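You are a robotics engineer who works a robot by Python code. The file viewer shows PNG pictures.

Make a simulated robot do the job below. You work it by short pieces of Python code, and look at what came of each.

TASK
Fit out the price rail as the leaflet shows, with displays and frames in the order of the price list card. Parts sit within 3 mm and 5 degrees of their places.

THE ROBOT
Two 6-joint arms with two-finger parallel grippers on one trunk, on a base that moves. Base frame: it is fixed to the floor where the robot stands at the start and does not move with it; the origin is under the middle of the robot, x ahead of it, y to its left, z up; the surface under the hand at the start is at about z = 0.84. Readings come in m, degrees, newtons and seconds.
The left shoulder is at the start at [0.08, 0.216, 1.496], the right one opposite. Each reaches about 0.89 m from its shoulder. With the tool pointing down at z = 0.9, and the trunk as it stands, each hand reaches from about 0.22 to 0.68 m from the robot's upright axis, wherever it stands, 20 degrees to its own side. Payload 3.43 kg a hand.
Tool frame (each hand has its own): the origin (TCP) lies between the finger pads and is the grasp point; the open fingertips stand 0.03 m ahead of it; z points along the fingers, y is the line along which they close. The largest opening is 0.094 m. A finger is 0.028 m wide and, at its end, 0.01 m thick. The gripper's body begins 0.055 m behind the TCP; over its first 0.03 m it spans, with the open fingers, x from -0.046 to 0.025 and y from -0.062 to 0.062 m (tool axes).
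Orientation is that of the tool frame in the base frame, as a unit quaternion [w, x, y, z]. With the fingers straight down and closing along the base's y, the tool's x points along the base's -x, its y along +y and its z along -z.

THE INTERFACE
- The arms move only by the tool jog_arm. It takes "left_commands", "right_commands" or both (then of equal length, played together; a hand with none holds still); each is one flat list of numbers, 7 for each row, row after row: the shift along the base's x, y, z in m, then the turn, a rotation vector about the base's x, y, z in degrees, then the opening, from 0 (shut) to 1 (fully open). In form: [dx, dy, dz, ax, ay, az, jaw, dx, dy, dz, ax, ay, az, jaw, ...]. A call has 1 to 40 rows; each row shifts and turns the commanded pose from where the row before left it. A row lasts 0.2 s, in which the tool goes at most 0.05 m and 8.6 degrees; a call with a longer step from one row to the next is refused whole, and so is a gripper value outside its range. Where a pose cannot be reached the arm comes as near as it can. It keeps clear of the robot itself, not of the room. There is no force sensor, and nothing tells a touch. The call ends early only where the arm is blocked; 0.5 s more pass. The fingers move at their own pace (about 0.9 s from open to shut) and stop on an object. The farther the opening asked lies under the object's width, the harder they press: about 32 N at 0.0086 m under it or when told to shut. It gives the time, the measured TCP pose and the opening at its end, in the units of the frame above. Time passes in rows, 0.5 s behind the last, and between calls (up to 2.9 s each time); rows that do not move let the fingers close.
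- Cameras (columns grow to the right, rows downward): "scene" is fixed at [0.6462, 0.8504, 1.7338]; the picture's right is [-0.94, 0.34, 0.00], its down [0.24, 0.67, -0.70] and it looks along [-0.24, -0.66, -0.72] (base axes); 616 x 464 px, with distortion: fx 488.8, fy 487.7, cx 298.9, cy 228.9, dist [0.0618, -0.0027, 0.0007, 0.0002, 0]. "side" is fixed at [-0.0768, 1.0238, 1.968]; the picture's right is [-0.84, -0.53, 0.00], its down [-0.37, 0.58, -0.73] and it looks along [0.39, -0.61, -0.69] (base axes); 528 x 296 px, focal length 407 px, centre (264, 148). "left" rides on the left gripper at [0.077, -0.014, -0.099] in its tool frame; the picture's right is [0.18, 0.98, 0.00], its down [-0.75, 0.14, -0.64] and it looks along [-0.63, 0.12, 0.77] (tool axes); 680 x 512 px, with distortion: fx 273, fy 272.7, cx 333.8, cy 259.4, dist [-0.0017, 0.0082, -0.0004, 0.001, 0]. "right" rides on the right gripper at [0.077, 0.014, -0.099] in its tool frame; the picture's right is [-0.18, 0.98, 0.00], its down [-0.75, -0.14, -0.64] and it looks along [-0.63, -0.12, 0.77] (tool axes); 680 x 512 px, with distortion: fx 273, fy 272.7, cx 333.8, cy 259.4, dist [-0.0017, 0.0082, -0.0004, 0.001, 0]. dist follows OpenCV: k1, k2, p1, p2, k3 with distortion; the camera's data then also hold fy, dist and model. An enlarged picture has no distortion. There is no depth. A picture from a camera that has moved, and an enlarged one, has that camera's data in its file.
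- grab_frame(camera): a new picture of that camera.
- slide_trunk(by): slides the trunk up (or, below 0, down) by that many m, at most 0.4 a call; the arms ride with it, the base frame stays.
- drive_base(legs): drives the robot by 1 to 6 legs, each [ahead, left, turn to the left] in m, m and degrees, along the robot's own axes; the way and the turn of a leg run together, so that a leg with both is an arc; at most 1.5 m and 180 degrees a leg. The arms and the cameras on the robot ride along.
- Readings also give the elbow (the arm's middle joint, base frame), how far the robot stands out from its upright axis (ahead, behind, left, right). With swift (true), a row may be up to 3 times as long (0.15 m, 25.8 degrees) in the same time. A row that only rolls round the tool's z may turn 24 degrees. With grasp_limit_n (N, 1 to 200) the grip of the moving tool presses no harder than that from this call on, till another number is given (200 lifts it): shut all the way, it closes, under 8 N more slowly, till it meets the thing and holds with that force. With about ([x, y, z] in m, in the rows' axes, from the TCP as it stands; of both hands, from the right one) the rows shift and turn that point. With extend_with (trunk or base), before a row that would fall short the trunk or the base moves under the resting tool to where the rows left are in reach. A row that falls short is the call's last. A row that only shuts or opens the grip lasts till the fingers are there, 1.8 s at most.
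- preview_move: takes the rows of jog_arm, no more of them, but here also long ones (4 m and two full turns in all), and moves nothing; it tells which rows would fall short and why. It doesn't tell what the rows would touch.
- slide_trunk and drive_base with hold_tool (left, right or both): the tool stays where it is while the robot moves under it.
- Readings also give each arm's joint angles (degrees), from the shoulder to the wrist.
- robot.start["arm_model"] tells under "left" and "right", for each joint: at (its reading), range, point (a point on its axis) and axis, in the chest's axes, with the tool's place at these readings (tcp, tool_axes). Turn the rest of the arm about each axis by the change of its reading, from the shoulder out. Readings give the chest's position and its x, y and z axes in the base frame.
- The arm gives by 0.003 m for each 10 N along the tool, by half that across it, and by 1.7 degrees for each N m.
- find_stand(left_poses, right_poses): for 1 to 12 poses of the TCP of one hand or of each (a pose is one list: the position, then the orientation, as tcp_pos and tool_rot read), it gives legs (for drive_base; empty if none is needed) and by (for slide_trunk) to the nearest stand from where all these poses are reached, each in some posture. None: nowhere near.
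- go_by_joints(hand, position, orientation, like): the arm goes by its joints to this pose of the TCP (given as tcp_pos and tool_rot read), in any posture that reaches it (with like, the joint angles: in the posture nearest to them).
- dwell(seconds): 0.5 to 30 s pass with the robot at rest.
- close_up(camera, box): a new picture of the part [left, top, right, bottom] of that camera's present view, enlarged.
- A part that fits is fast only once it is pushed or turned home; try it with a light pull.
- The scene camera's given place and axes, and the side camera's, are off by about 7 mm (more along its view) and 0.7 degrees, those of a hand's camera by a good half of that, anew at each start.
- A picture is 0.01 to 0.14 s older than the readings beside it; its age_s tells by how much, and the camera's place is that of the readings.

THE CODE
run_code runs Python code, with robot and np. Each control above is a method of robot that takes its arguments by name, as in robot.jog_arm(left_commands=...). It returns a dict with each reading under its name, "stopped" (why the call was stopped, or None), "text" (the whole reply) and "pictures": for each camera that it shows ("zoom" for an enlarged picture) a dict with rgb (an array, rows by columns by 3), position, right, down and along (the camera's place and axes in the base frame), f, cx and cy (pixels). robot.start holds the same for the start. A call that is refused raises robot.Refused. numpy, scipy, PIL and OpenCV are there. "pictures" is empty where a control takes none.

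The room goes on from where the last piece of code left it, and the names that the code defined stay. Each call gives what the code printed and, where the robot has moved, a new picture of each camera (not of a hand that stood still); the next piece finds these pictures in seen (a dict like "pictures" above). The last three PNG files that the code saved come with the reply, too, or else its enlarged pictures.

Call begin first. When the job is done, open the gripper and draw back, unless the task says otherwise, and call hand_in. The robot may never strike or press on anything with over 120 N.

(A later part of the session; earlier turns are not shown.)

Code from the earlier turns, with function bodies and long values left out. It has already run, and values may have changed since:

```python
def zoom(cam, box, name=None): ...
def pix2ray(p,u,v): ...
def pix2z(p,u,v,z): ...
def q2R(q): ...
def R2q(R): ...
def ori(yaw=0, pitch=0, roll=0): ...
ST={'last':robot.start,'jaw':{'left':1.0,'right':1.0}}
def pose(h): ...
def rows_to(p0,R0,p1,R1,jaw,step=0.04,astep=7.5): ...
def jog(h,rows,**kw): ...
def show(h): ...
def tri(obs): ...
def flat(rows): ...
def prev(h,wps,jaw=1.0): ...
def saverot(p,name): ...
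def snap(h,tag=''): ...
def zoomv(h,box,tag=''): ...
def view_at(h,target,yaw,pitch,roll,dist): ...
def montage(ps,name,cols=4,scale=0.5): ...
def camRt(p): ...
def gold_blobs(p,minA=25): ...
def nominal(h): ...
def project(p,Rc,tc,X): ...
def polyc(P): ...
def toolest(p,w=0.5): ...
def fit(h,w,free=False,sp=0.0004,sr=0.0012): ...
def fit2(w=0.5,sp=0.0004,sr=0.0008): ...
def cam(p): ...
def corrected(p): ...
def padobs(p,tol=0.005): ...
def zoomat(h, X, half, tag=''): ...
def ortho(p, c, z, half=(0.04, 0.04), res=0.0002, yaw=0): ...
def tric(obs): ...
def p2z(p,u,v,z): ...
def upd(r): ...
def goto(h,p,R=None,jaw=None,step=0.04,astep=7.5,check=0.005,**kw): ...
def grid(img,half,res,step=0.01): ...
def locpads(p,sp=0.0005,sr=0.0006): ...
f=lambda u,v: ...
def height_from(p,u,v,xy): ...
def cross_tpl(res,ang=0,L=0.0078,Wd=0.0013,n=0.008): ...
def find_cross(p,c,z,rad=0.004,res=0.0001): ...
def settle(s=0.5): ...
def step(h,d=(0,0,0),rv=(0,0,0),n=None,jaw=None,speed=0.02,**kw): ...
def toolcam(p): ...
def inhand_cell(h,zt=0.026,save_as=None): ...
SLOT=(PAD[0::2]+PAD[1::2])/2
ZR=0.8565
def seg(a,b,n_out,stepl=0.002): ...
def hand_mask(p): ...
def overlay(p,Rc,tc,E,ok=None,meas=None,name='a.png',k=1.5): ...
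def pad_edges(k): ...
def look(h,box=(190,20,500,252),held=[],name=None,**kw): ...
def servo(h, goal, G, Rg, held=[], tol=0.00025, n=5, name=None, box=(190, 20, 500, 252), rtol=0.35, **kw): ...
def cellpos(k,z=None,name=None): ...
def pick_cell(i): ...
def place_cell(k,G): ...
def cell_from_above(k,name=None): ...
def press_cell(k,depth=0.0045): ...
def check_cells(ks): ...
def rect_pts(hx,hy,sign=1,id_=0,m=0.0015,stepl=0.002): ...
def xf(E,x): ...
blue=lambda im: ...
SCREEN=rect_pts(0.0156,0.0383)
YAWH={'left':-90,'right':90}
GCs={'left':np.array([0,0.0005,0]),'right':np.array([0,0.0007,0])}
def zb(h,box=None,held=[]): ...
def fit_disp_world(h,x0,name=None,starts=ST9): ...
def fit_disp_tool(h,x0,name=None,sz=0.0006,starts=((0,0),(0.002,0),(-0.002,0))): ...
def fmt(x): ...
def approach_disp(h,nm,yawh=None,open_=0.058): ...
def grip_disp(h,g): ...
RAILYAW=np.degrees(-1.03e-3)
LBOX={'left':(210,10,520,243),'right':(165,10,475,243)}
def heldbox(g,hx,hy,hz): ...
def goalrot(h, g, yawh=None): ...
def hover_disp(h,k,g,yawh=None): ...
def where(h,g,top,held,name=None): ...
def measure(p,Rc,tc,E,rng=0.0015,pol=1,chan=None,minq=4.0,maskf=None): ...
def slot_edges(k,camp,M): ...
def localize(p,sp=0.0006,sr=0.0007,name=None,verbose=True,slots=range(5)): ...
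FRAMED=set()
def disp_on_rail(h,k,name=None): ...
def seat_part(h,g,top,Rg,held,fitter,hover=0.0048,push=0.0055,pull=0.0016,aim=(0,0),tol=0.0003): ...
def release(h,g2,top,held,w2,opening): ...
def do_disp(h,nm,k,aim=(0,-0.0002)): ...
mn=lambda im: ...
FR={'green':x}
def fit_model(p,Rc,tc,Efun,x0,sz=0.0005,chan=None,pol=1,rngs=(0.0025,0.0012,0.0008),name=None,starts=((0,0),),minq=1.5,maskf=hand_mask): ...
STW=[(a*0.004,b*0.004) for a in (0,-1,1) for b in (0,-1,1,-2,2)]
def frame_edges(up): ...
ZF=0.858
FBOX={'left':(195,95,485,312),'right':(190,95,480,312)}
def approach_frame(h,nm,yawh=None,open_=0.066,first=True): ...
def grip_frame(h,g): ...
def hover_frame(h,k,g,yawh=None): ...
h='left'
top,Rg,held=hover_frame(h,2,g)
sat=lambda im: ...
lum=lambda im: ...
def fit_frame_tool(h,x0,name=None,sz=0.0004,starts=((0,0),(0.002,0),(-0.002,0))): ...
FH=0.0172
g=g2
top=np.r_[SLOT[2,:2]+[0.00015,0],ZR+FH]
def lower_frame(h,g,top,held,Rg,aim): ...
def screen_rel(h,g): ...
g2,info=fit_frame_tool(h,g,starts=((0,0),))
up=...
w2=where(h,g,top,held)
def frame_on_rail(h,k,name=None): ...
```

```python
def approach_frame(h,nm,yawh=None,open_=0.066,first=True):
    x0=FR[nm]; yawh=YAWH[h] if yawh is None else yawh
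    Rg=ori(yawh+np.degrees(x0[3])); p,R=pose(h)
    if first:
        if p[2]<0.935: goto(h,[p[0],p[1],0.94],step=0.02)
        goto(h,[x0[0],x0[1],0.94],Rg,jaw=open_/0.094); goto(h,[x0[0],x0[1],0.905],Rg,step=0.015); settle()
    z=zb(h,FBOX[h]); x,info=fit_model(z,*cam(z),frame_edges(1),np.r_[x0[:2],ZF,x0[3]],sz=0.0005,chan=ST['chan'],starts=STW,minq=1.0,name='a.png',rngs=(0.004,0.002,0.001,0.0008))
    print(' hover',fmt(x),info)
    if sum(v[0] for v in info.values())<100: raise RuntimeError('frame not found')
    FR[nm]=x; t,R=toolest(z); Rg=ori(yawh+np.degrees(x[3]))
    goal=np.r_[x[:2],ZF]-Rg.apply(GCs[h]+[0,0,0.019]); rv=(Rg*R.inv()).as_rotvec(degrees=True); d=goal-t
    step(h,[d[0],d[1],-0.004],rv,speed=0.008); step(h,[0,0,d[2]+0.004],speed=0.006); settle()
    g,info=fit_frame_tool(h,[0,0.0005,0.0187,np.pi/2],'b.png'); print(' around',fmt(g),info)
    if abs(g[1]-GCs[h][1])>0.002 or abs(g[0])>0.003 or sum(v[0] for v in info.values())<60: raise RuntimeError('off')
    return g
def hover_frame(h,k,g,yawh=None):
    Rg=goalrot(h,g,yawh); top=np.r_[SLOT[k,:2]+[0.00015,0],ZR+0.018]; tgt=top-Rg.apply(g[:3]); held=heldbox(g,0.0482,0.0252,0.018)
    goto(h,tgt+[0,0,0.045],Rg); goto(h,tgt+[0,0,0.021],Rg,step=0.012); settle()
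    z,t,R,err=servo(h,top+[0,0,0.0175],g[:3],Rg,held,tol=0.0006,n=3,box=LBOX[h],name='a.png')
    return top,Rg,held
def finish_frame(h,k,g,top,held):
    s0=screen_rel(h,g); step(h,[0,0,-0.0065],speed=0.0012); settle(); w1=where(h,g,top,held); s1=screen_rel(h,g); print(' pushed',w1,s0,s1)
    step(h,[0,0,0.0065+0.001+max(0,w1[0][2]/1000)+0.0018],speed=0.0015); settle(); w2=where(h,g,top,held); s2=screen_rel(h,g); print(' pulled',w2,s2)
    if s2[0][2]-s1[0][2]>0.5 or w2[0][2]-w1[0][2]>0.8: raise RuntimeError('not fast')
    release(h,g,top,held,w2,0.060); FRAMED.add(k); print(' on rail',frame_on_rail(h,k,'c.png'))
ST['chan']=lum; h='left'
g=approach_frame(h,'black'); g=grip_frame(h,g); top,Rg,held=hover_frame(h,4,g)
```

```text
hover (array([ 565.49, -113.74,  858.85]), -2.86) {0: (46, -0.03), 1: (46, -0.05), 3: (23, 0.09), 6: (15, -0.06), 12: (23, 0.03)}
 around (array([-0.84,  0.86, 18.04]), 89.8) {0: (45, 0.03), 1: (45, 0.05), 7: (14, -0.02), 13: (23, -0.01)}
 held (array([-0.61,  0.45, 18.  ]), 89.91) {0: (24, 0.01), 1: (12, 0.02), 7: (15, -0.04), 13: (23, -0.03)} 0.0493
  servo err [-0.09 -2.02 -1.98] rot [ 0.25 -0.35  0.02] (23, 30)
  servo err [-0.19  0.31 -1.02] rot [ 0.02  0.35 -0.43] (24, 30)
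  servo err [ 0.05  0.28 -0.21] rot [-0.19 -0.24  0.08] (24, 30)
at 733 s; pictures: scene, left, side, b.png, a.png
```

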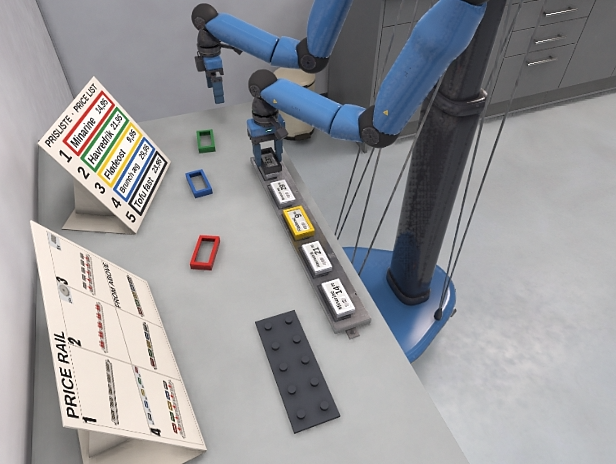

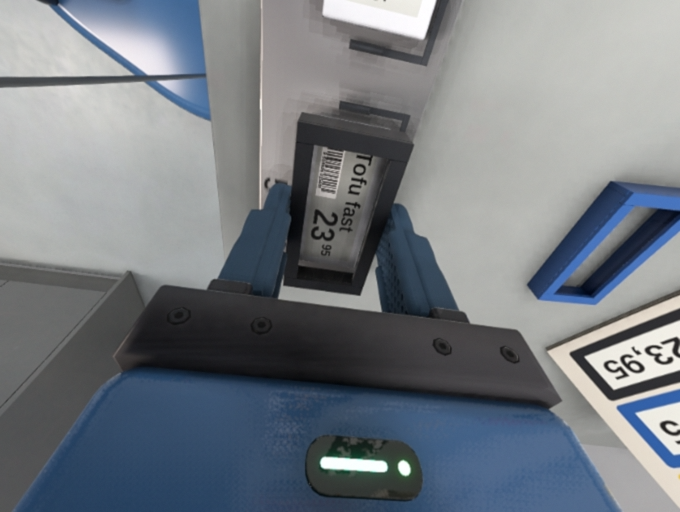

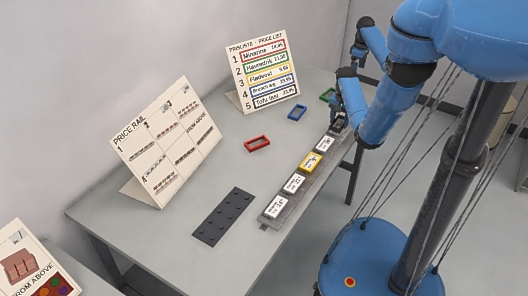

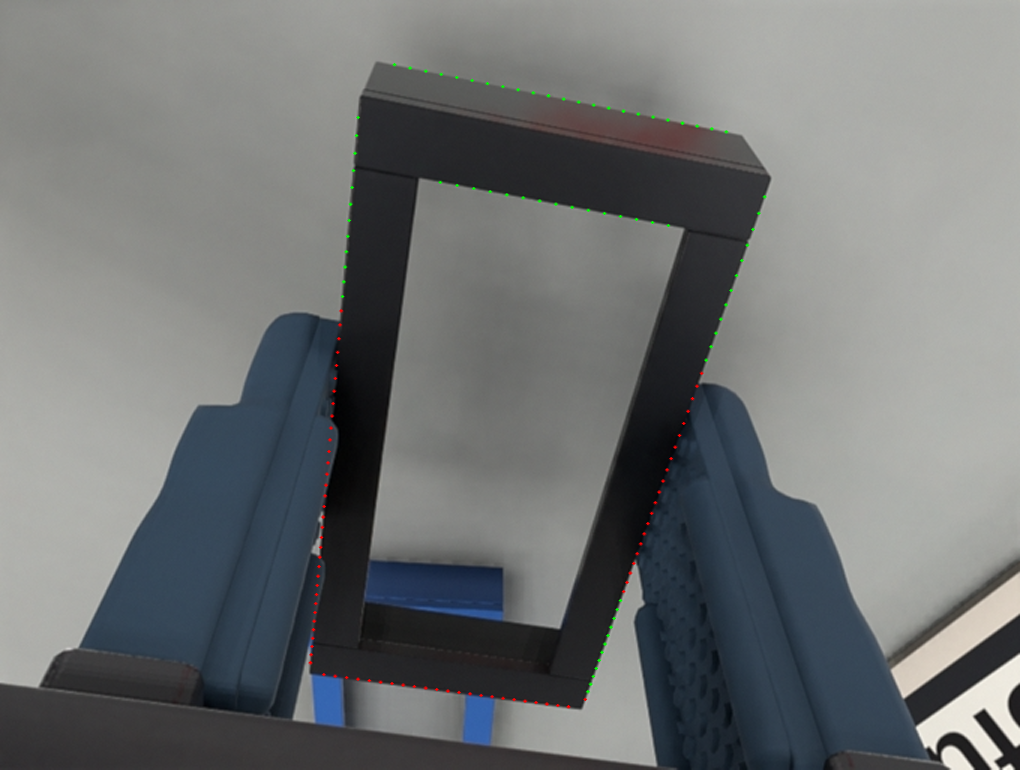

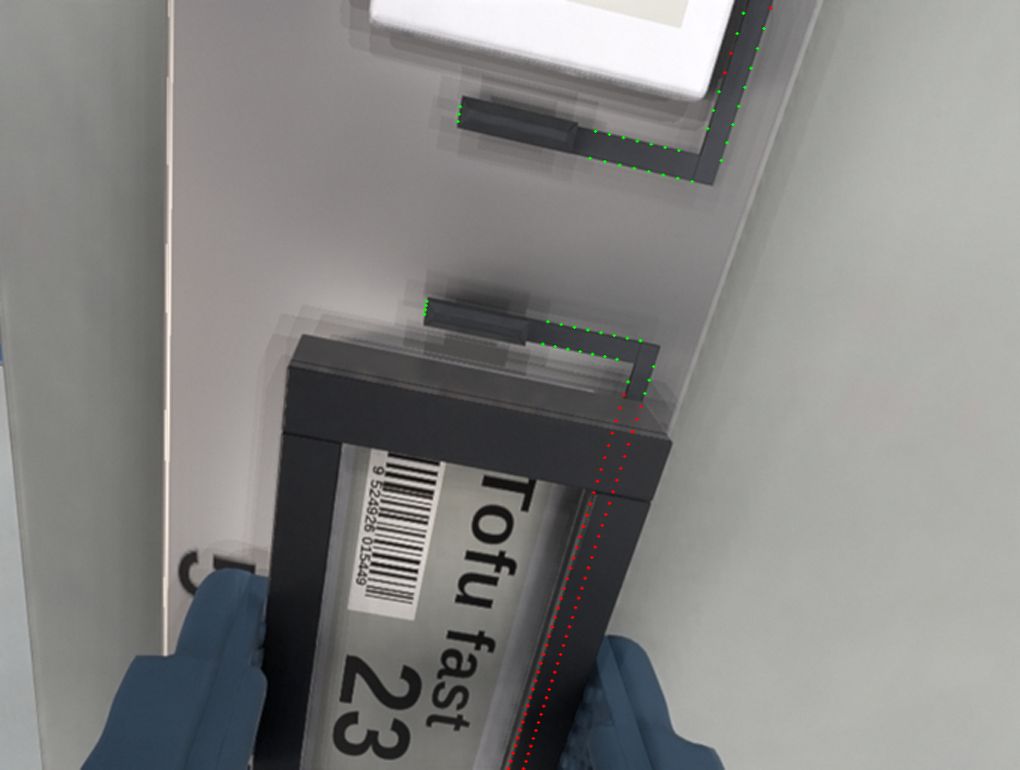

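```python
def lower_frame(h,g,top,held,Rg,aim):
    z,t,R,err=servo(h,top+[aim[0],aim[1],0.0165],g[:3],Rg,held,tol=0.00042,n=6,box=LBOX[h])
    if np.abs(err[:2]).max()>0.0007: raise RuntimeError('not aligned')
    zc=0.0165-err[2]
    for goal in (0.012,0.006,0.002):
        w=where(h,g,top,held)[0]/1000; dxy=(np.array(aim)-w[:2])*0.5*(goal<0.012)
        step(h,[dxy[0],dxy[1],goal-zc],speed=0.0015); zc=goal; settle()
        g2,info=fit_frame_tool(h,g,starts=((0,0),)); w=where(h,g,top,held,'a.png'); print(' at',goal,w,((g2-g)*1000).round(1))
        if w[0][2]>goal*1000+1.5 or np.abs(g2[:3]-g[:3]).max()>0.0016: raise RuntimeError('hung up')
    step(h,[0,0,-0.003],speed=0.001); settle(); w=where(h,g,top,held,'a.png'); print(' down',w)
    if w[0][2]>1.6: raise RuntimeError('not down')
    return w
w=lower_frame(h,g,top,held,Rg,(-0.0001,0.0001)); finish_frame(h,4,g,top,held)
```

```text
servo err [-0.05  0.38 -1.21] rot [-0.19 -0.24  0.08] (23, 30)
  servo err [-0.33  0.61  0.51] rot [-0.26 -0.18  0.04] (23, 30)
  servo err [ 0.26 -0.68 -0.51] rot [-0.25 -0.24  0.1 ] (23, 30)
  servo err [0.22 0.52 0.29] rot [-0.26 -0.22  0.06] (24, 30)
  servo err [-0.39 -0.29 -0.31] rot [-0.28 -0.22  0.05] (24, 30)
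 at 0.012 (array([ 0.41,  0.18, 12.6 ]), (21, 30)) [ 0.   0.  -0.  -0.5]
 at 0.006 (array([-0.36,  0.23,  5.63]), (20, 30)) [-0.  -0.  -0.  -0.1]
 at 0.002 (array([ 0.  , -0.04,  2.23]), (22, 30)) [ 0.  -0.  -0.  -0.1]
 down (array([-0.01,  0.17,  0.2 ]), (20, 23))
 pushed (array([0.  , 0.17, 0.2 ]), (19, 23)) (array([-0.74,  0.1 ,  4.12]), -0.05, 87) (array([-0.74,  0.09,  4.1 ]), -0.05, 89)
 pulled (array([-0.  ,  0.18,  0.23]), (19, 23)) (array([-0.74,  0.09,  4.12]), -0.06, 85)
 hand rose 1.8
 on rail (array([ 0.01,  0.17, -0.19]), np.float64(-0.08), (56, 23), {0: (46, -0.04), 1: (46, -0.04), 3: (23, 0.04), 6: (15, -0.06), 12: (1, 0.62)}, 'screen', array([-0.04, -0.47, -0.25]), np.float64(0.0))
at 751 s; pictures: scene, left, side, a.png, c.png
```

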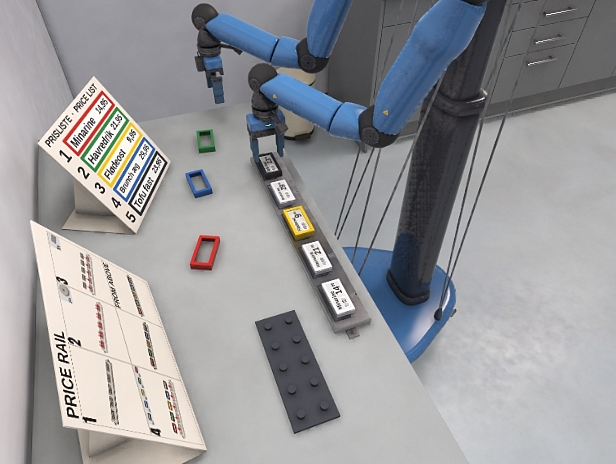

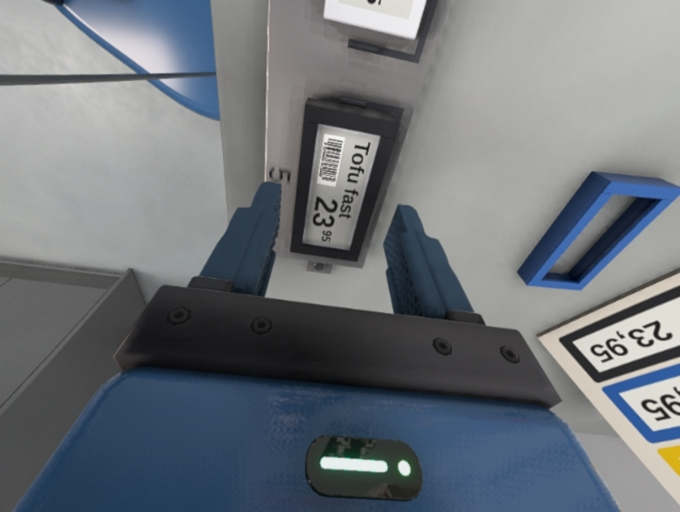

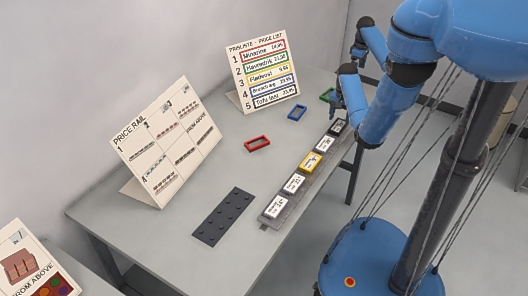

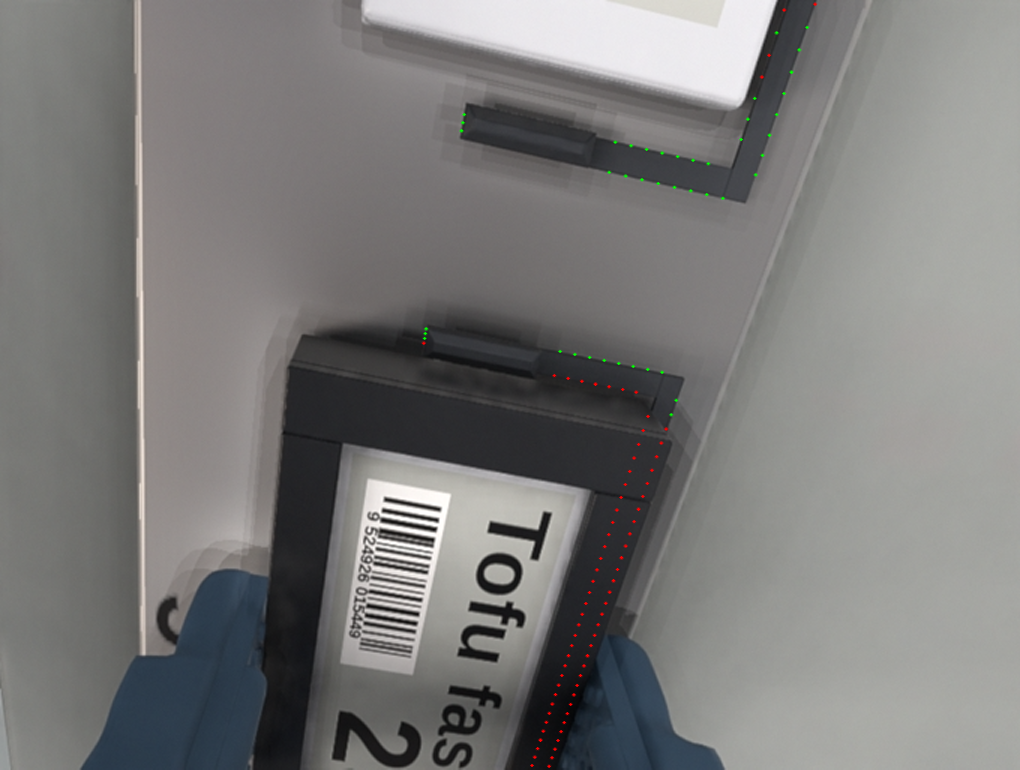

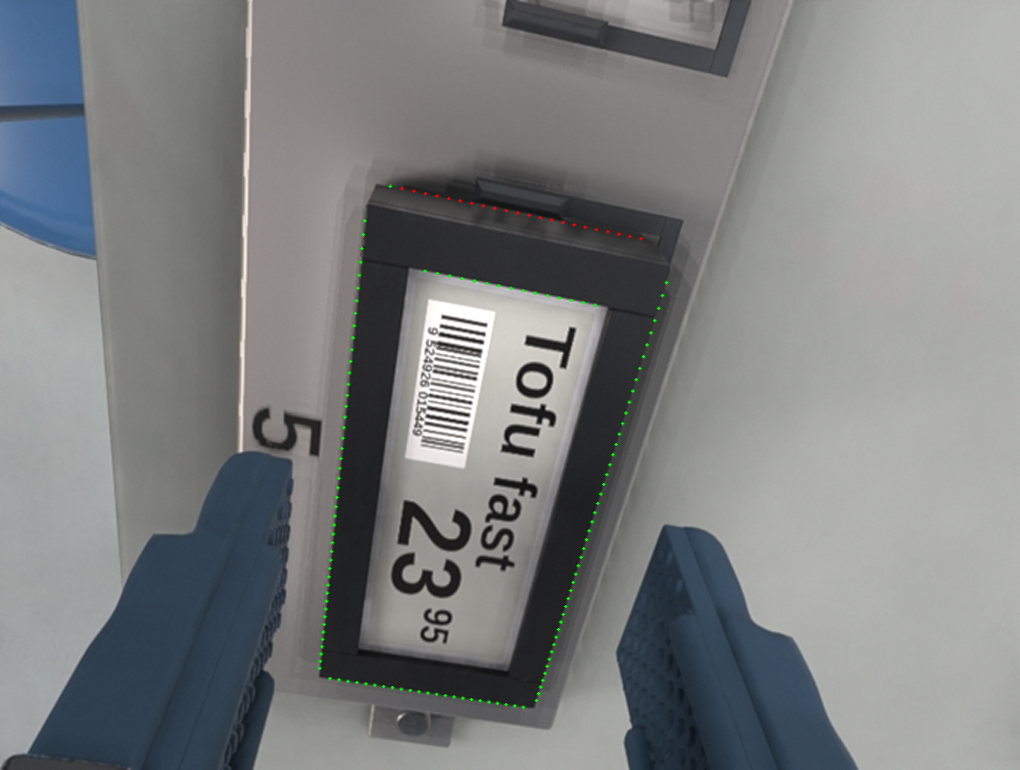

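```python
ST['chan']=sat; h='left'
p,_=pose(h); goto(h,[p[0],p[1],0.945]); goto(h,[0.48,0.02,0.95],ori(0)); goto(h,[0.55,0.02,0.95],ori(64)); settle()
z=snap(h); z['w']=0.06
x,info=fit_model(z,*cam(z),frame_edges(1),np.r_[FR['red'][:2],ZF,FR['red'][3]],sz=0.00001,chan=sat,starts=STW,minq=1.0,name='c.png',rngs=(0.004,0.002,0.001,0.0008)); print(fmt(x),info); FR['red']=x
g=approach_frame(h,'red',yawh=90); g=grip_frame(h,g); top,Rg,held=hover_frame(h,0,g,yawh=90); show(h)
```

```text
(array([593.66,  19.6 , 858.  ]), -25.12) {0: (28, 0.12), 2: (0, 0.51), 5: (38, -0.06), 7: (14, -0.04), 11: (46, 0.04), 13: (23, -0.02)}
 hover (array([594.63,  19.07, 859.09]), -25.96) {0: (46, 0.0), 1: (46, 0.01), 2: (23, 0.04), 7: (15, -0.07), 13: (23, 0.0)}
 around (array([-0.11,  0.78, 18.15]), 90.36) {0: (45, 0.03), 1: (45, 0.02), 7: (15, -0.01), 13: (23, 0.0)}
 held (array([-0.1 ,  0.41, 18.19]), 90.16) {0: (24, 0.01), 1: (12, -0.0), 7: (15, -0.03), 13: (23, -0.02)} 0.049
  servo err [-1.31 -1.54 -3.1 ] rot [ 0.14  0.17 -0.01] (17, 30)
  servo err [ 0.17 -0.03 -0.47] rot [ 0.12  0.14 -0.  ] (18, 30)
left [0.3534 0.2645 0.9105] ypr [90.08  0.16 -0.16] w 0.049 J [28.9, -6.9, 0.0, 109.7, 0.2, -102.6, 61.3] t 771.6
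at 772 s; pictures: scene, left, side, c.png, b.png, a.png
```

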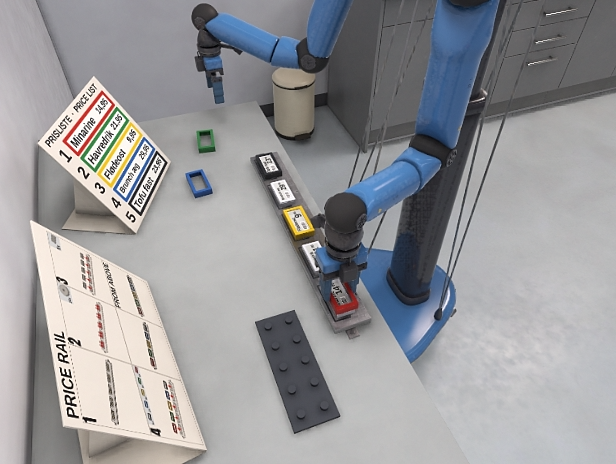

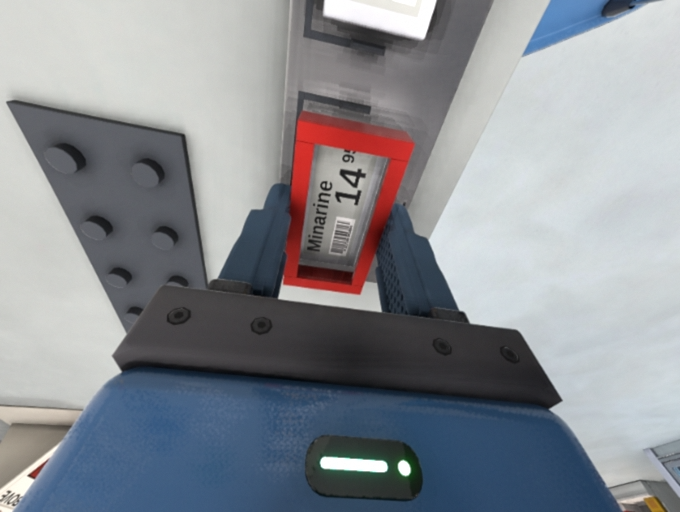

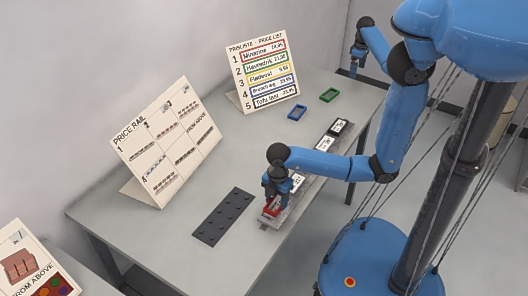

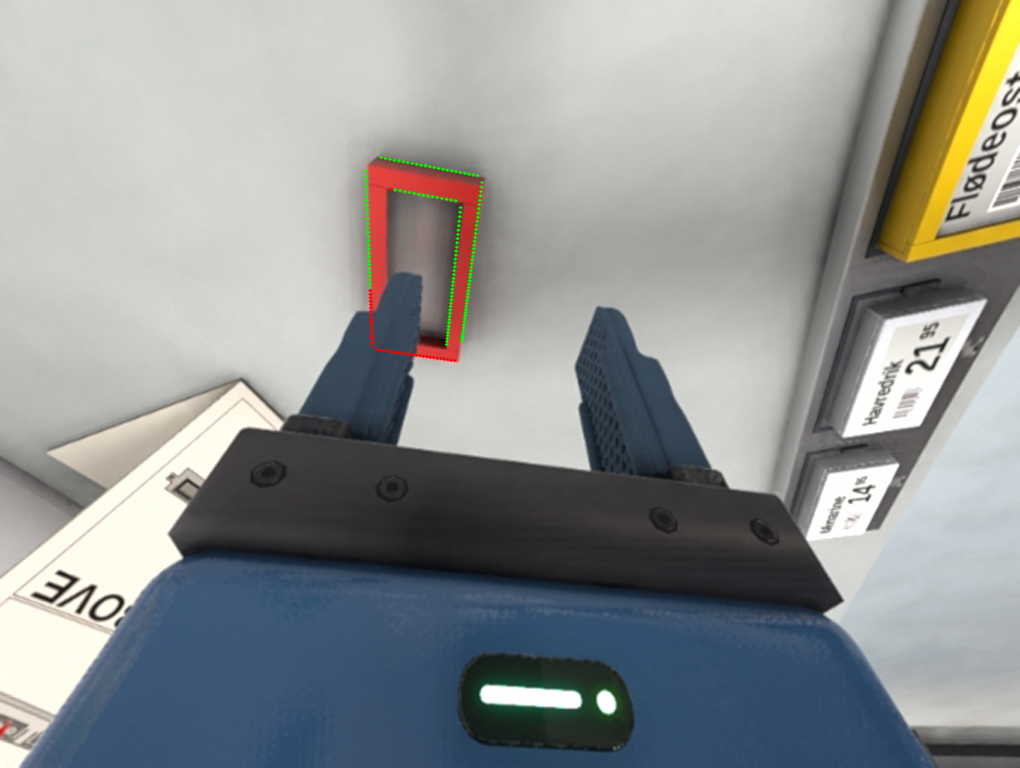

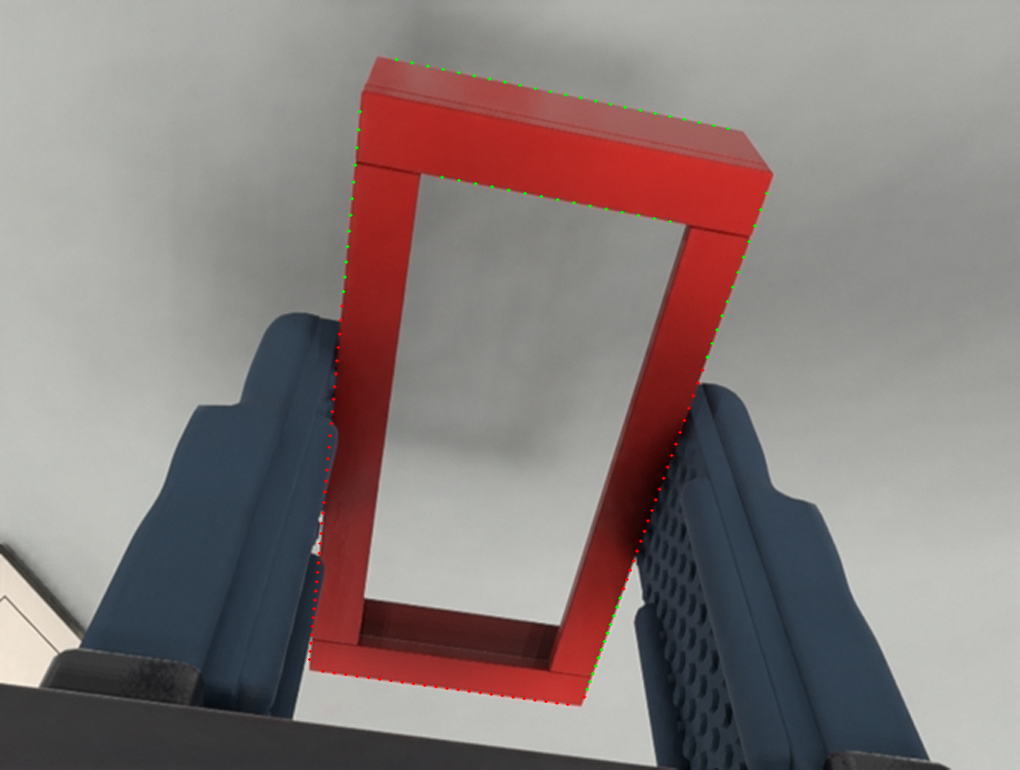

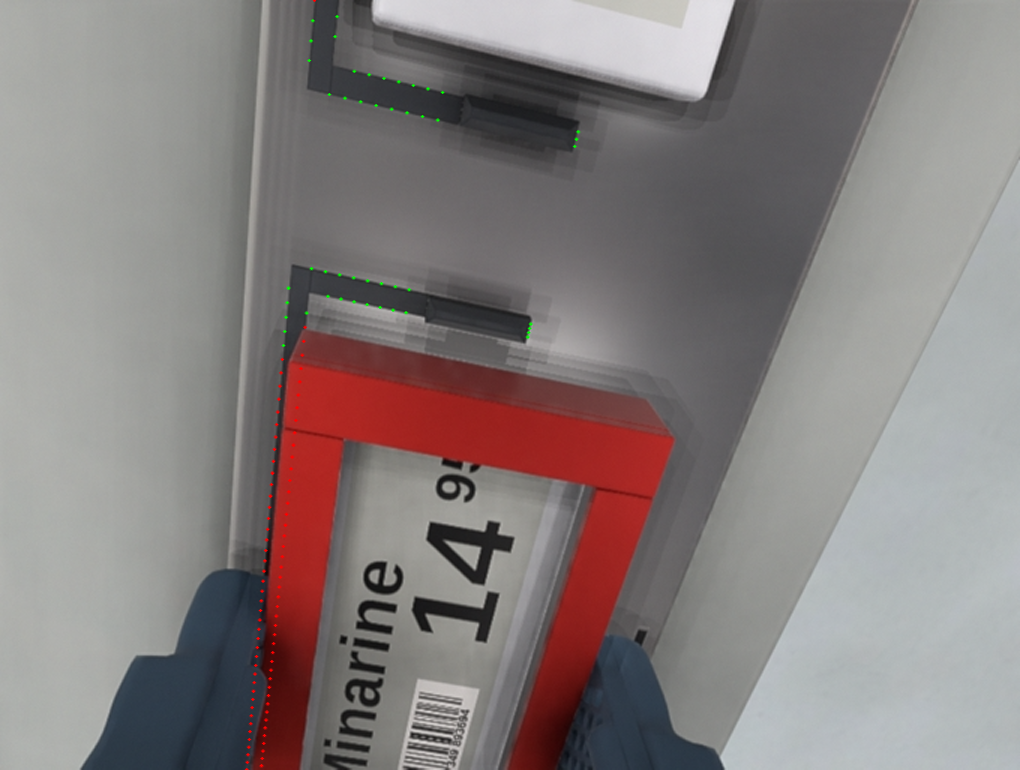

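```python
w=lower_frame(h,g,top,held,Rg,(0,-0.0001)); finish_frame(h,0,g,top,held)
```

```text
servo err [ 0.17 -0.13 -1.48] rot [ 0.12  0.14 -0.  ] (18, 30)
  servo err [ 0.2  -0.14  0.12] rot [ 0.12  0.17 -0.03] (11, 30)
 at 0.012 (array([ 0.28, -0.03, 13.  ]), (17, 30)) [ 0.   0.  -0.1 -1. ]
 at 0.006 (array([0.18, 0.23, 7.17]), (32, 30)) [ 0.   0.  -0.1 -1.2]
 at 0.002 (array([-0.58, -0.33,  2.97]), (31, 30)) [ 0.   0.  -0.1 -1.4]
 down (array([-0.1 , -0.22,  0.61]), (30, 23))
 pushed (array([-0.09, -0.21,  0.29]), (30, 23)) (array([-0.79,  0.13,  4.29]), -0.06, 86) (array([-0.78,  0.13,  4.05]), -0.05, 86)
 pulled (array([-0.1 , -0.22,  3.26]), (31, 30)) (array([-2.26,  1.19,  4.75]), -2.85, 21)
Traceback (most recent call last):
  File "code82", line 1, in <module>
    w=lower_frame(h,g,top,held,Rg,(0,-0.0001)); finish_frame(h,0,g,top,held)
                                                ~~~~~~~~~~~~^^^^^^^^^^^^^^^^
  File "code79", line 24, in finish_frame
    if s2[0][2]-s1[0][2]>0.5 or w2[0][2]-w1[0][2]>0.8: raise RuntimeError('not fast')
                                                       ^^^^^^^^^^^^^^^^^^^^^^^^^^^^^^
RuntimeError: not fast
at 783 s; pictures: scene, left, side, a.png
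```

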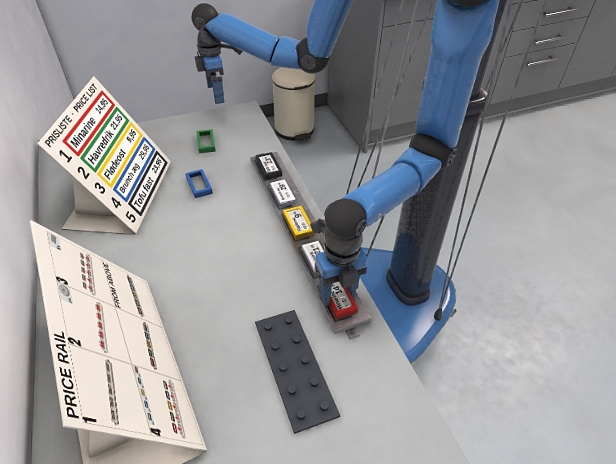

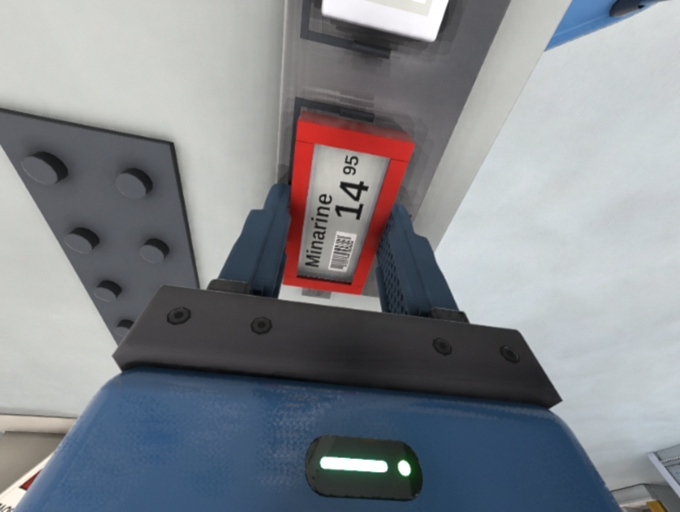

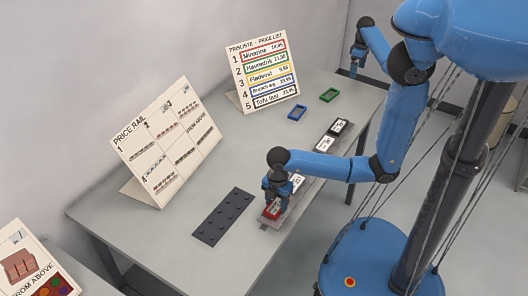

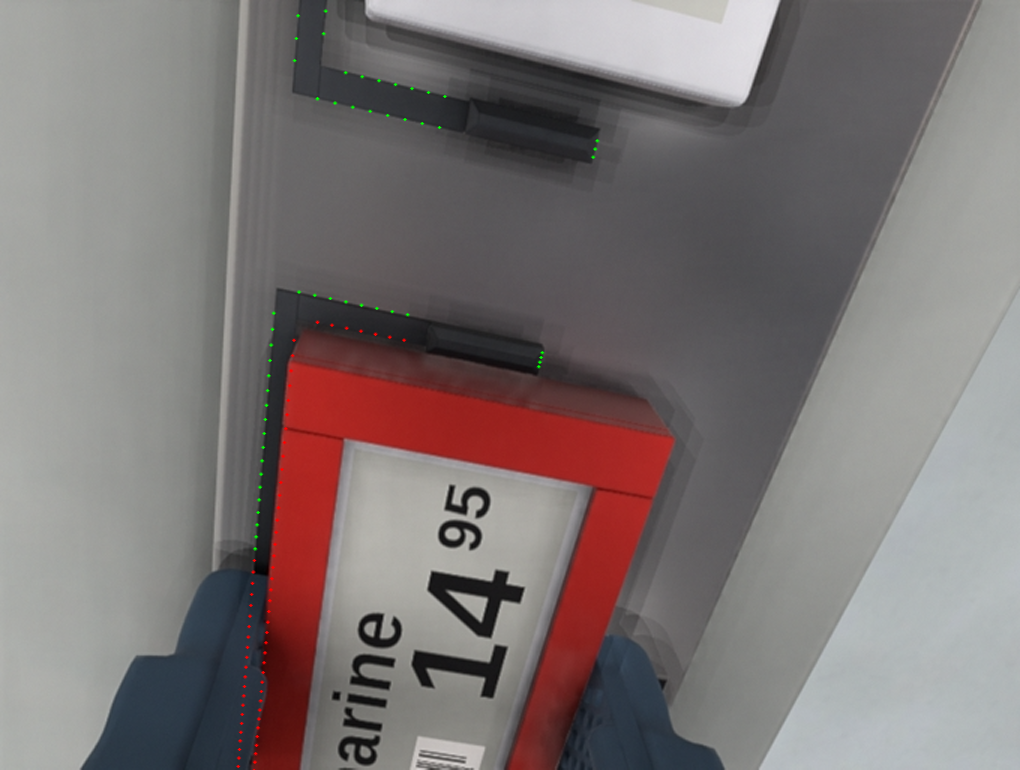

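```python
step(h,[0,0,-0.003-0.008],speed=0.0012); settle(1.0); w1=where(h,g,top,held); s1=screen_rel(h,g); print(' pushed',w1,s1)
step(h,[0,0,0.008],speed=0.0015); settle(); print(' neutral',where(h,g,top,held),screen_rel(h,g))
step(h,[0,0,0.0014],speed=0.0007); settle(); w2=where(h,g,top,held); s2=screen_rel(h,g); print(' pulled',w2,s2)
if w2[0][2]-w1[0][2]>0.5: raise RuntimeError('not fast')
release(h,g,top,held,w2,0.060); FRAMED.add(0); print(' on rail',frame_on_rail(h,0,'c.png'))
```

```text
pushed (array([-0.27,  0.06, -0.15]), (29, 23)) (array([-0.54, -0.08,  3.8 ]), -0.07, 86)
 neutral (array([-0.2 ,  0.  , -0.05]), (29, 23)) (array([-0.59,  0.02,  3.87]), -0.08, 86)
 pulled (array([-0.07, -0.01,  1.22]), (29, 23)) (array([-0.56,  0.17,  5.1 ]), -0.07, 83)
Traceback (most recent call last):
  File "code83", line 4, in <module>
    if w2[0][2]-w1[0][2]>0.5: raise RuntimeError('not fast')
                              ^^^^^^^^^^^^^^^^^^^^^^^^^^^^^^
RuntimeError: not fast
at 789 s; pictures: scene, side, 1689_zoom.png, 1692_zoom.png, 1693_zoom.png
```

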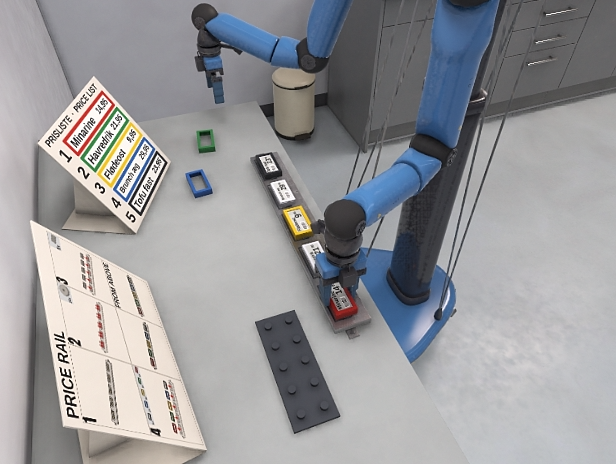

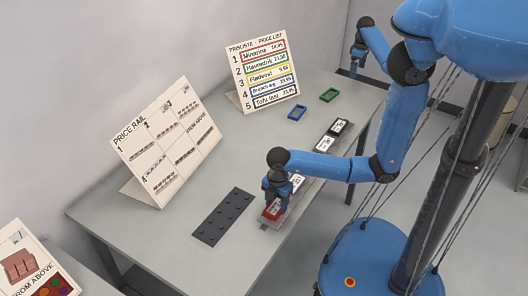

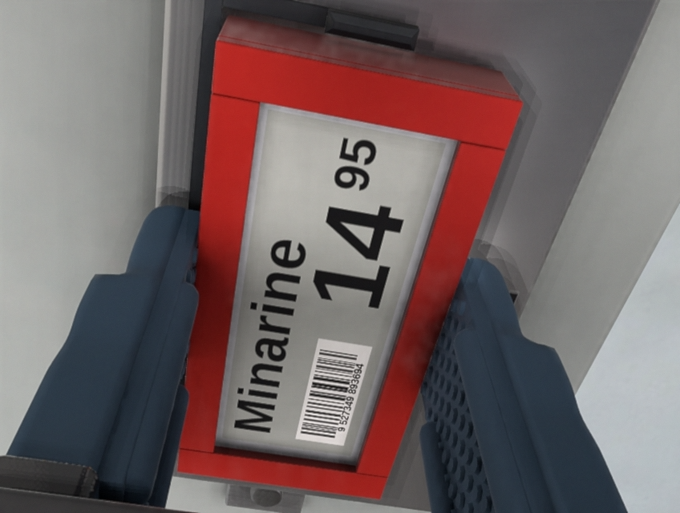

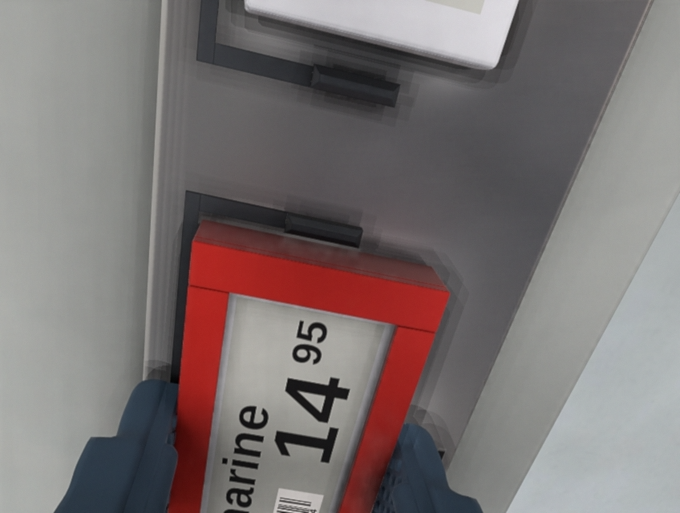

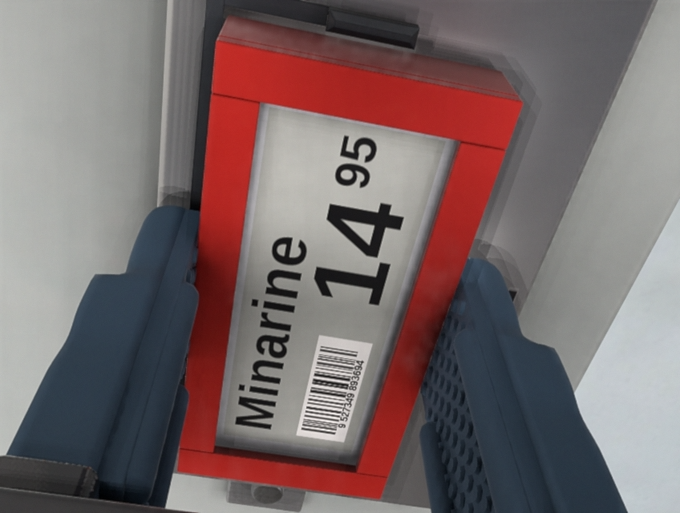

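```python
step(h,[0,0,0.017],speed=0.002); settle(1.0)
g2,info=fit_frame_tool(h,g,'b.png'); print(fmt(g),fmt(g2),info)
g=g2
z=zb(h,LBOX[h],held); t,R=localize(z)
w=lower_frame(h,g,top,held,Rg,(-0.0001,-0.0002)); print(screen_rel(h,g))
for dz in (0.002,0.002,0.002):
    step(h,[0,0,-dz],speed=0.001); settle(); print(where(h,g,top,held),screen_rel(h,g))
```

```text
(array([-0.1 ,  0.41, 18.19]), 90.16) (array([-0.09,  0.42, 17.95]), 90.09) {0: (23, 0.04), 1: (12, 0.06), 7: (15, -0.05), 13: (23, -0.02)}
  loc e [ 1.75  0.41 -0.37  0.06 -0.12  0.13] n 47 good x,y 17 30 sd [0.12 0.1  0.45] {3: 0.05, 4: -0.07, 5: 0.13, 6: -0.04, 7: 0.09}
  servo err [-0.12 -0.1  -2.67] rot [ 0.02  0.2  -0.01] (17, 30)
  servo err [ 0.59 -0.39  0.6 ] rot [-0.09  0.27  0.  ] (35, 30)
  servo err [-0.14  0.81  0.03] rot [-0.05  0.22 -0.01] (18, 30)
  servo err [ 0.32 -0.38  0.16] rot [-0.11  0.21 -0.06] (20, 30)
 at 0.012 (array([-0.09,  0.25, 12.5 ]), (22, 30)) [ 0.  -0.  -0.1  0. ]
 at 0.006 (array([0.47, 0.23, 6.82]), (16, 30)) [ 0.  -0.  -0.1 -0.3]
 at 0.002 (array([0.1 , 0.37, 2.3 ]), (30, 30)) [ 0.   0.  -0.1 -0.5]
 down (array([-0.12, -0.2 ,  0.18]), (30, 23))
(array([-0.8 ,  0.12,  4.28]), 0.0, 86)
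(array([-0.12, -0.2 ,  0.19]), (30, 23)) (array([-0.8 ,  0.12,  4.28]), 0.0, 86)
(array([-0.11, -0.2 ,  0.18]), (30, 23)) (array([-0.8 ,  0.12,  4.27]), 0.0, 86)
(array([-0.11, -0.21,  0.17]), (30, 23)) (array([-0.81,  0.12,  4.27]), 0.01, 86)
at 804 s; pictures: scene, side, b.png, a.png
```

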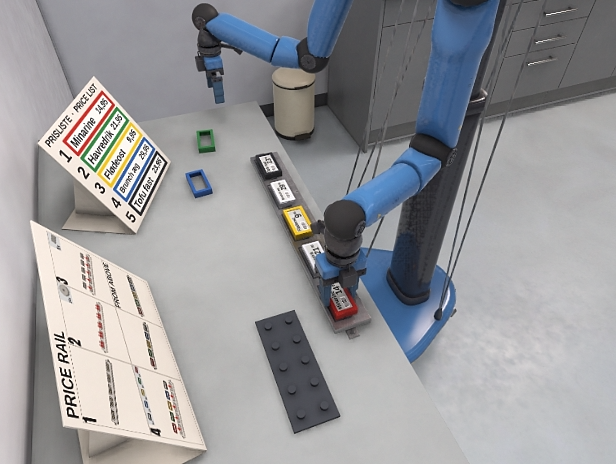

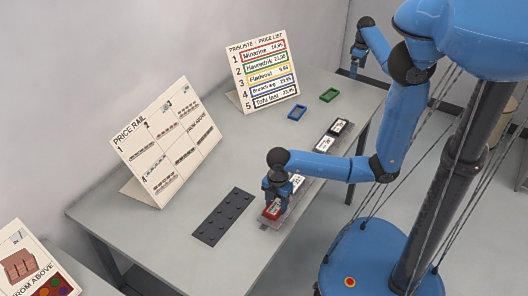

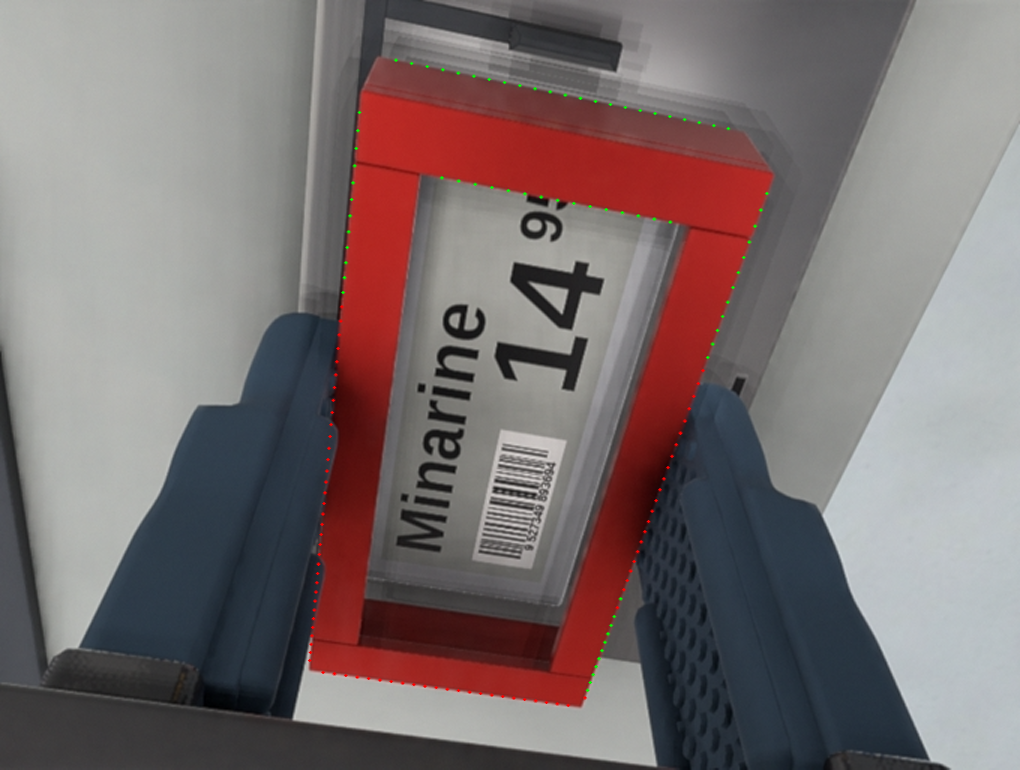

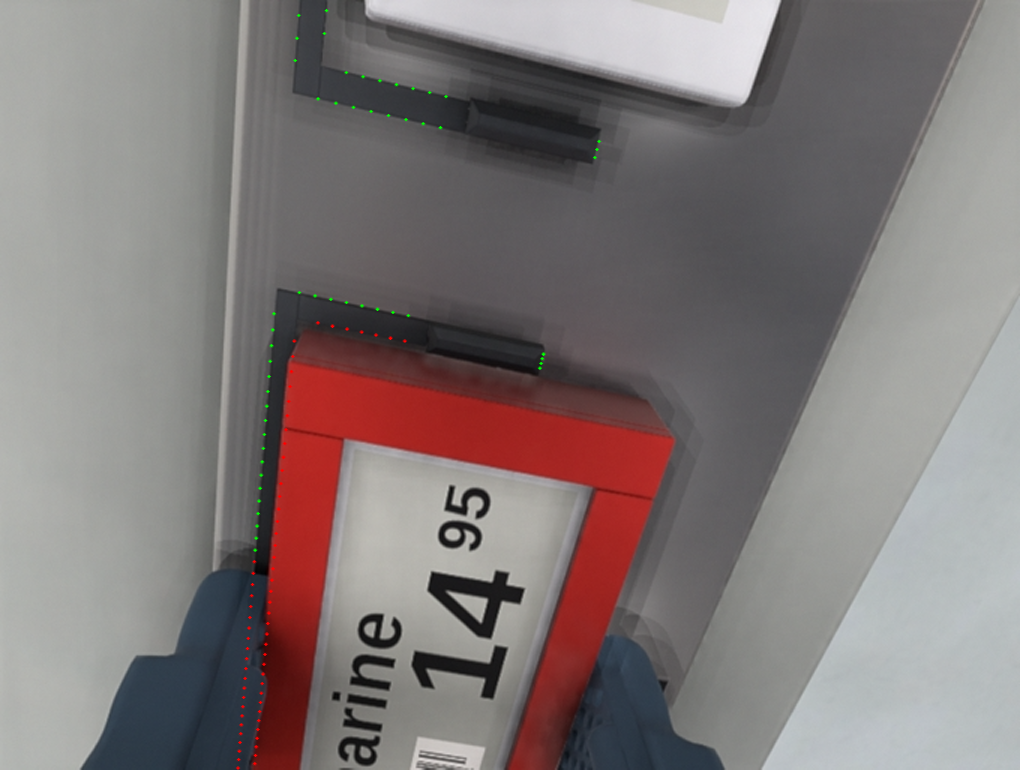

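```python
w1=where(h,g,top,held)
step(h,[0,0,0.0069],speed=0.0015); settle(); print(' neutral',where(h,g,top,held),screen_rel(h,g))
step(h,[0,0,0.0012],speed=0.0006); settle(); w2=where(h,g,top,held); s2=screen_rel(h,g); print(' pulled',w2,s2)
if w2[0][2]-w1[0][2]>0.4: raise RuntimeError('not fast')
release(h,g,top,held,w2,0.060); FRAMED.add(0); print(' on rail',frame_on_rail(h,0,'c.png'))
```

```text
neutral (array([-0.12, -0.2 ,  0.19]), (30, 23)) (array([-0.8 ,  0.12,  4.28]), 0.01, 86)
 pulled (array([-0.12, -0.2 ,  0.18]), (30, 23)) (array([-0.8 ,  0.12,  4.29]), 0.01, 86)
 hand rose 0.97
 on rail (array([ 0.03, -0.36,  1.51]), np.float64(0.08), (53, 12), {0: (46, 0.02), 1: (46, 0.02), 2: (23, 0.03), 7: (15, -0.14), 13: (23, -0.02)}, 'screen', array([-0.12,  0.63,  0.1 ]), np.float64(0.02))
at 810 s; pictures: scene, left, side, c.png
```

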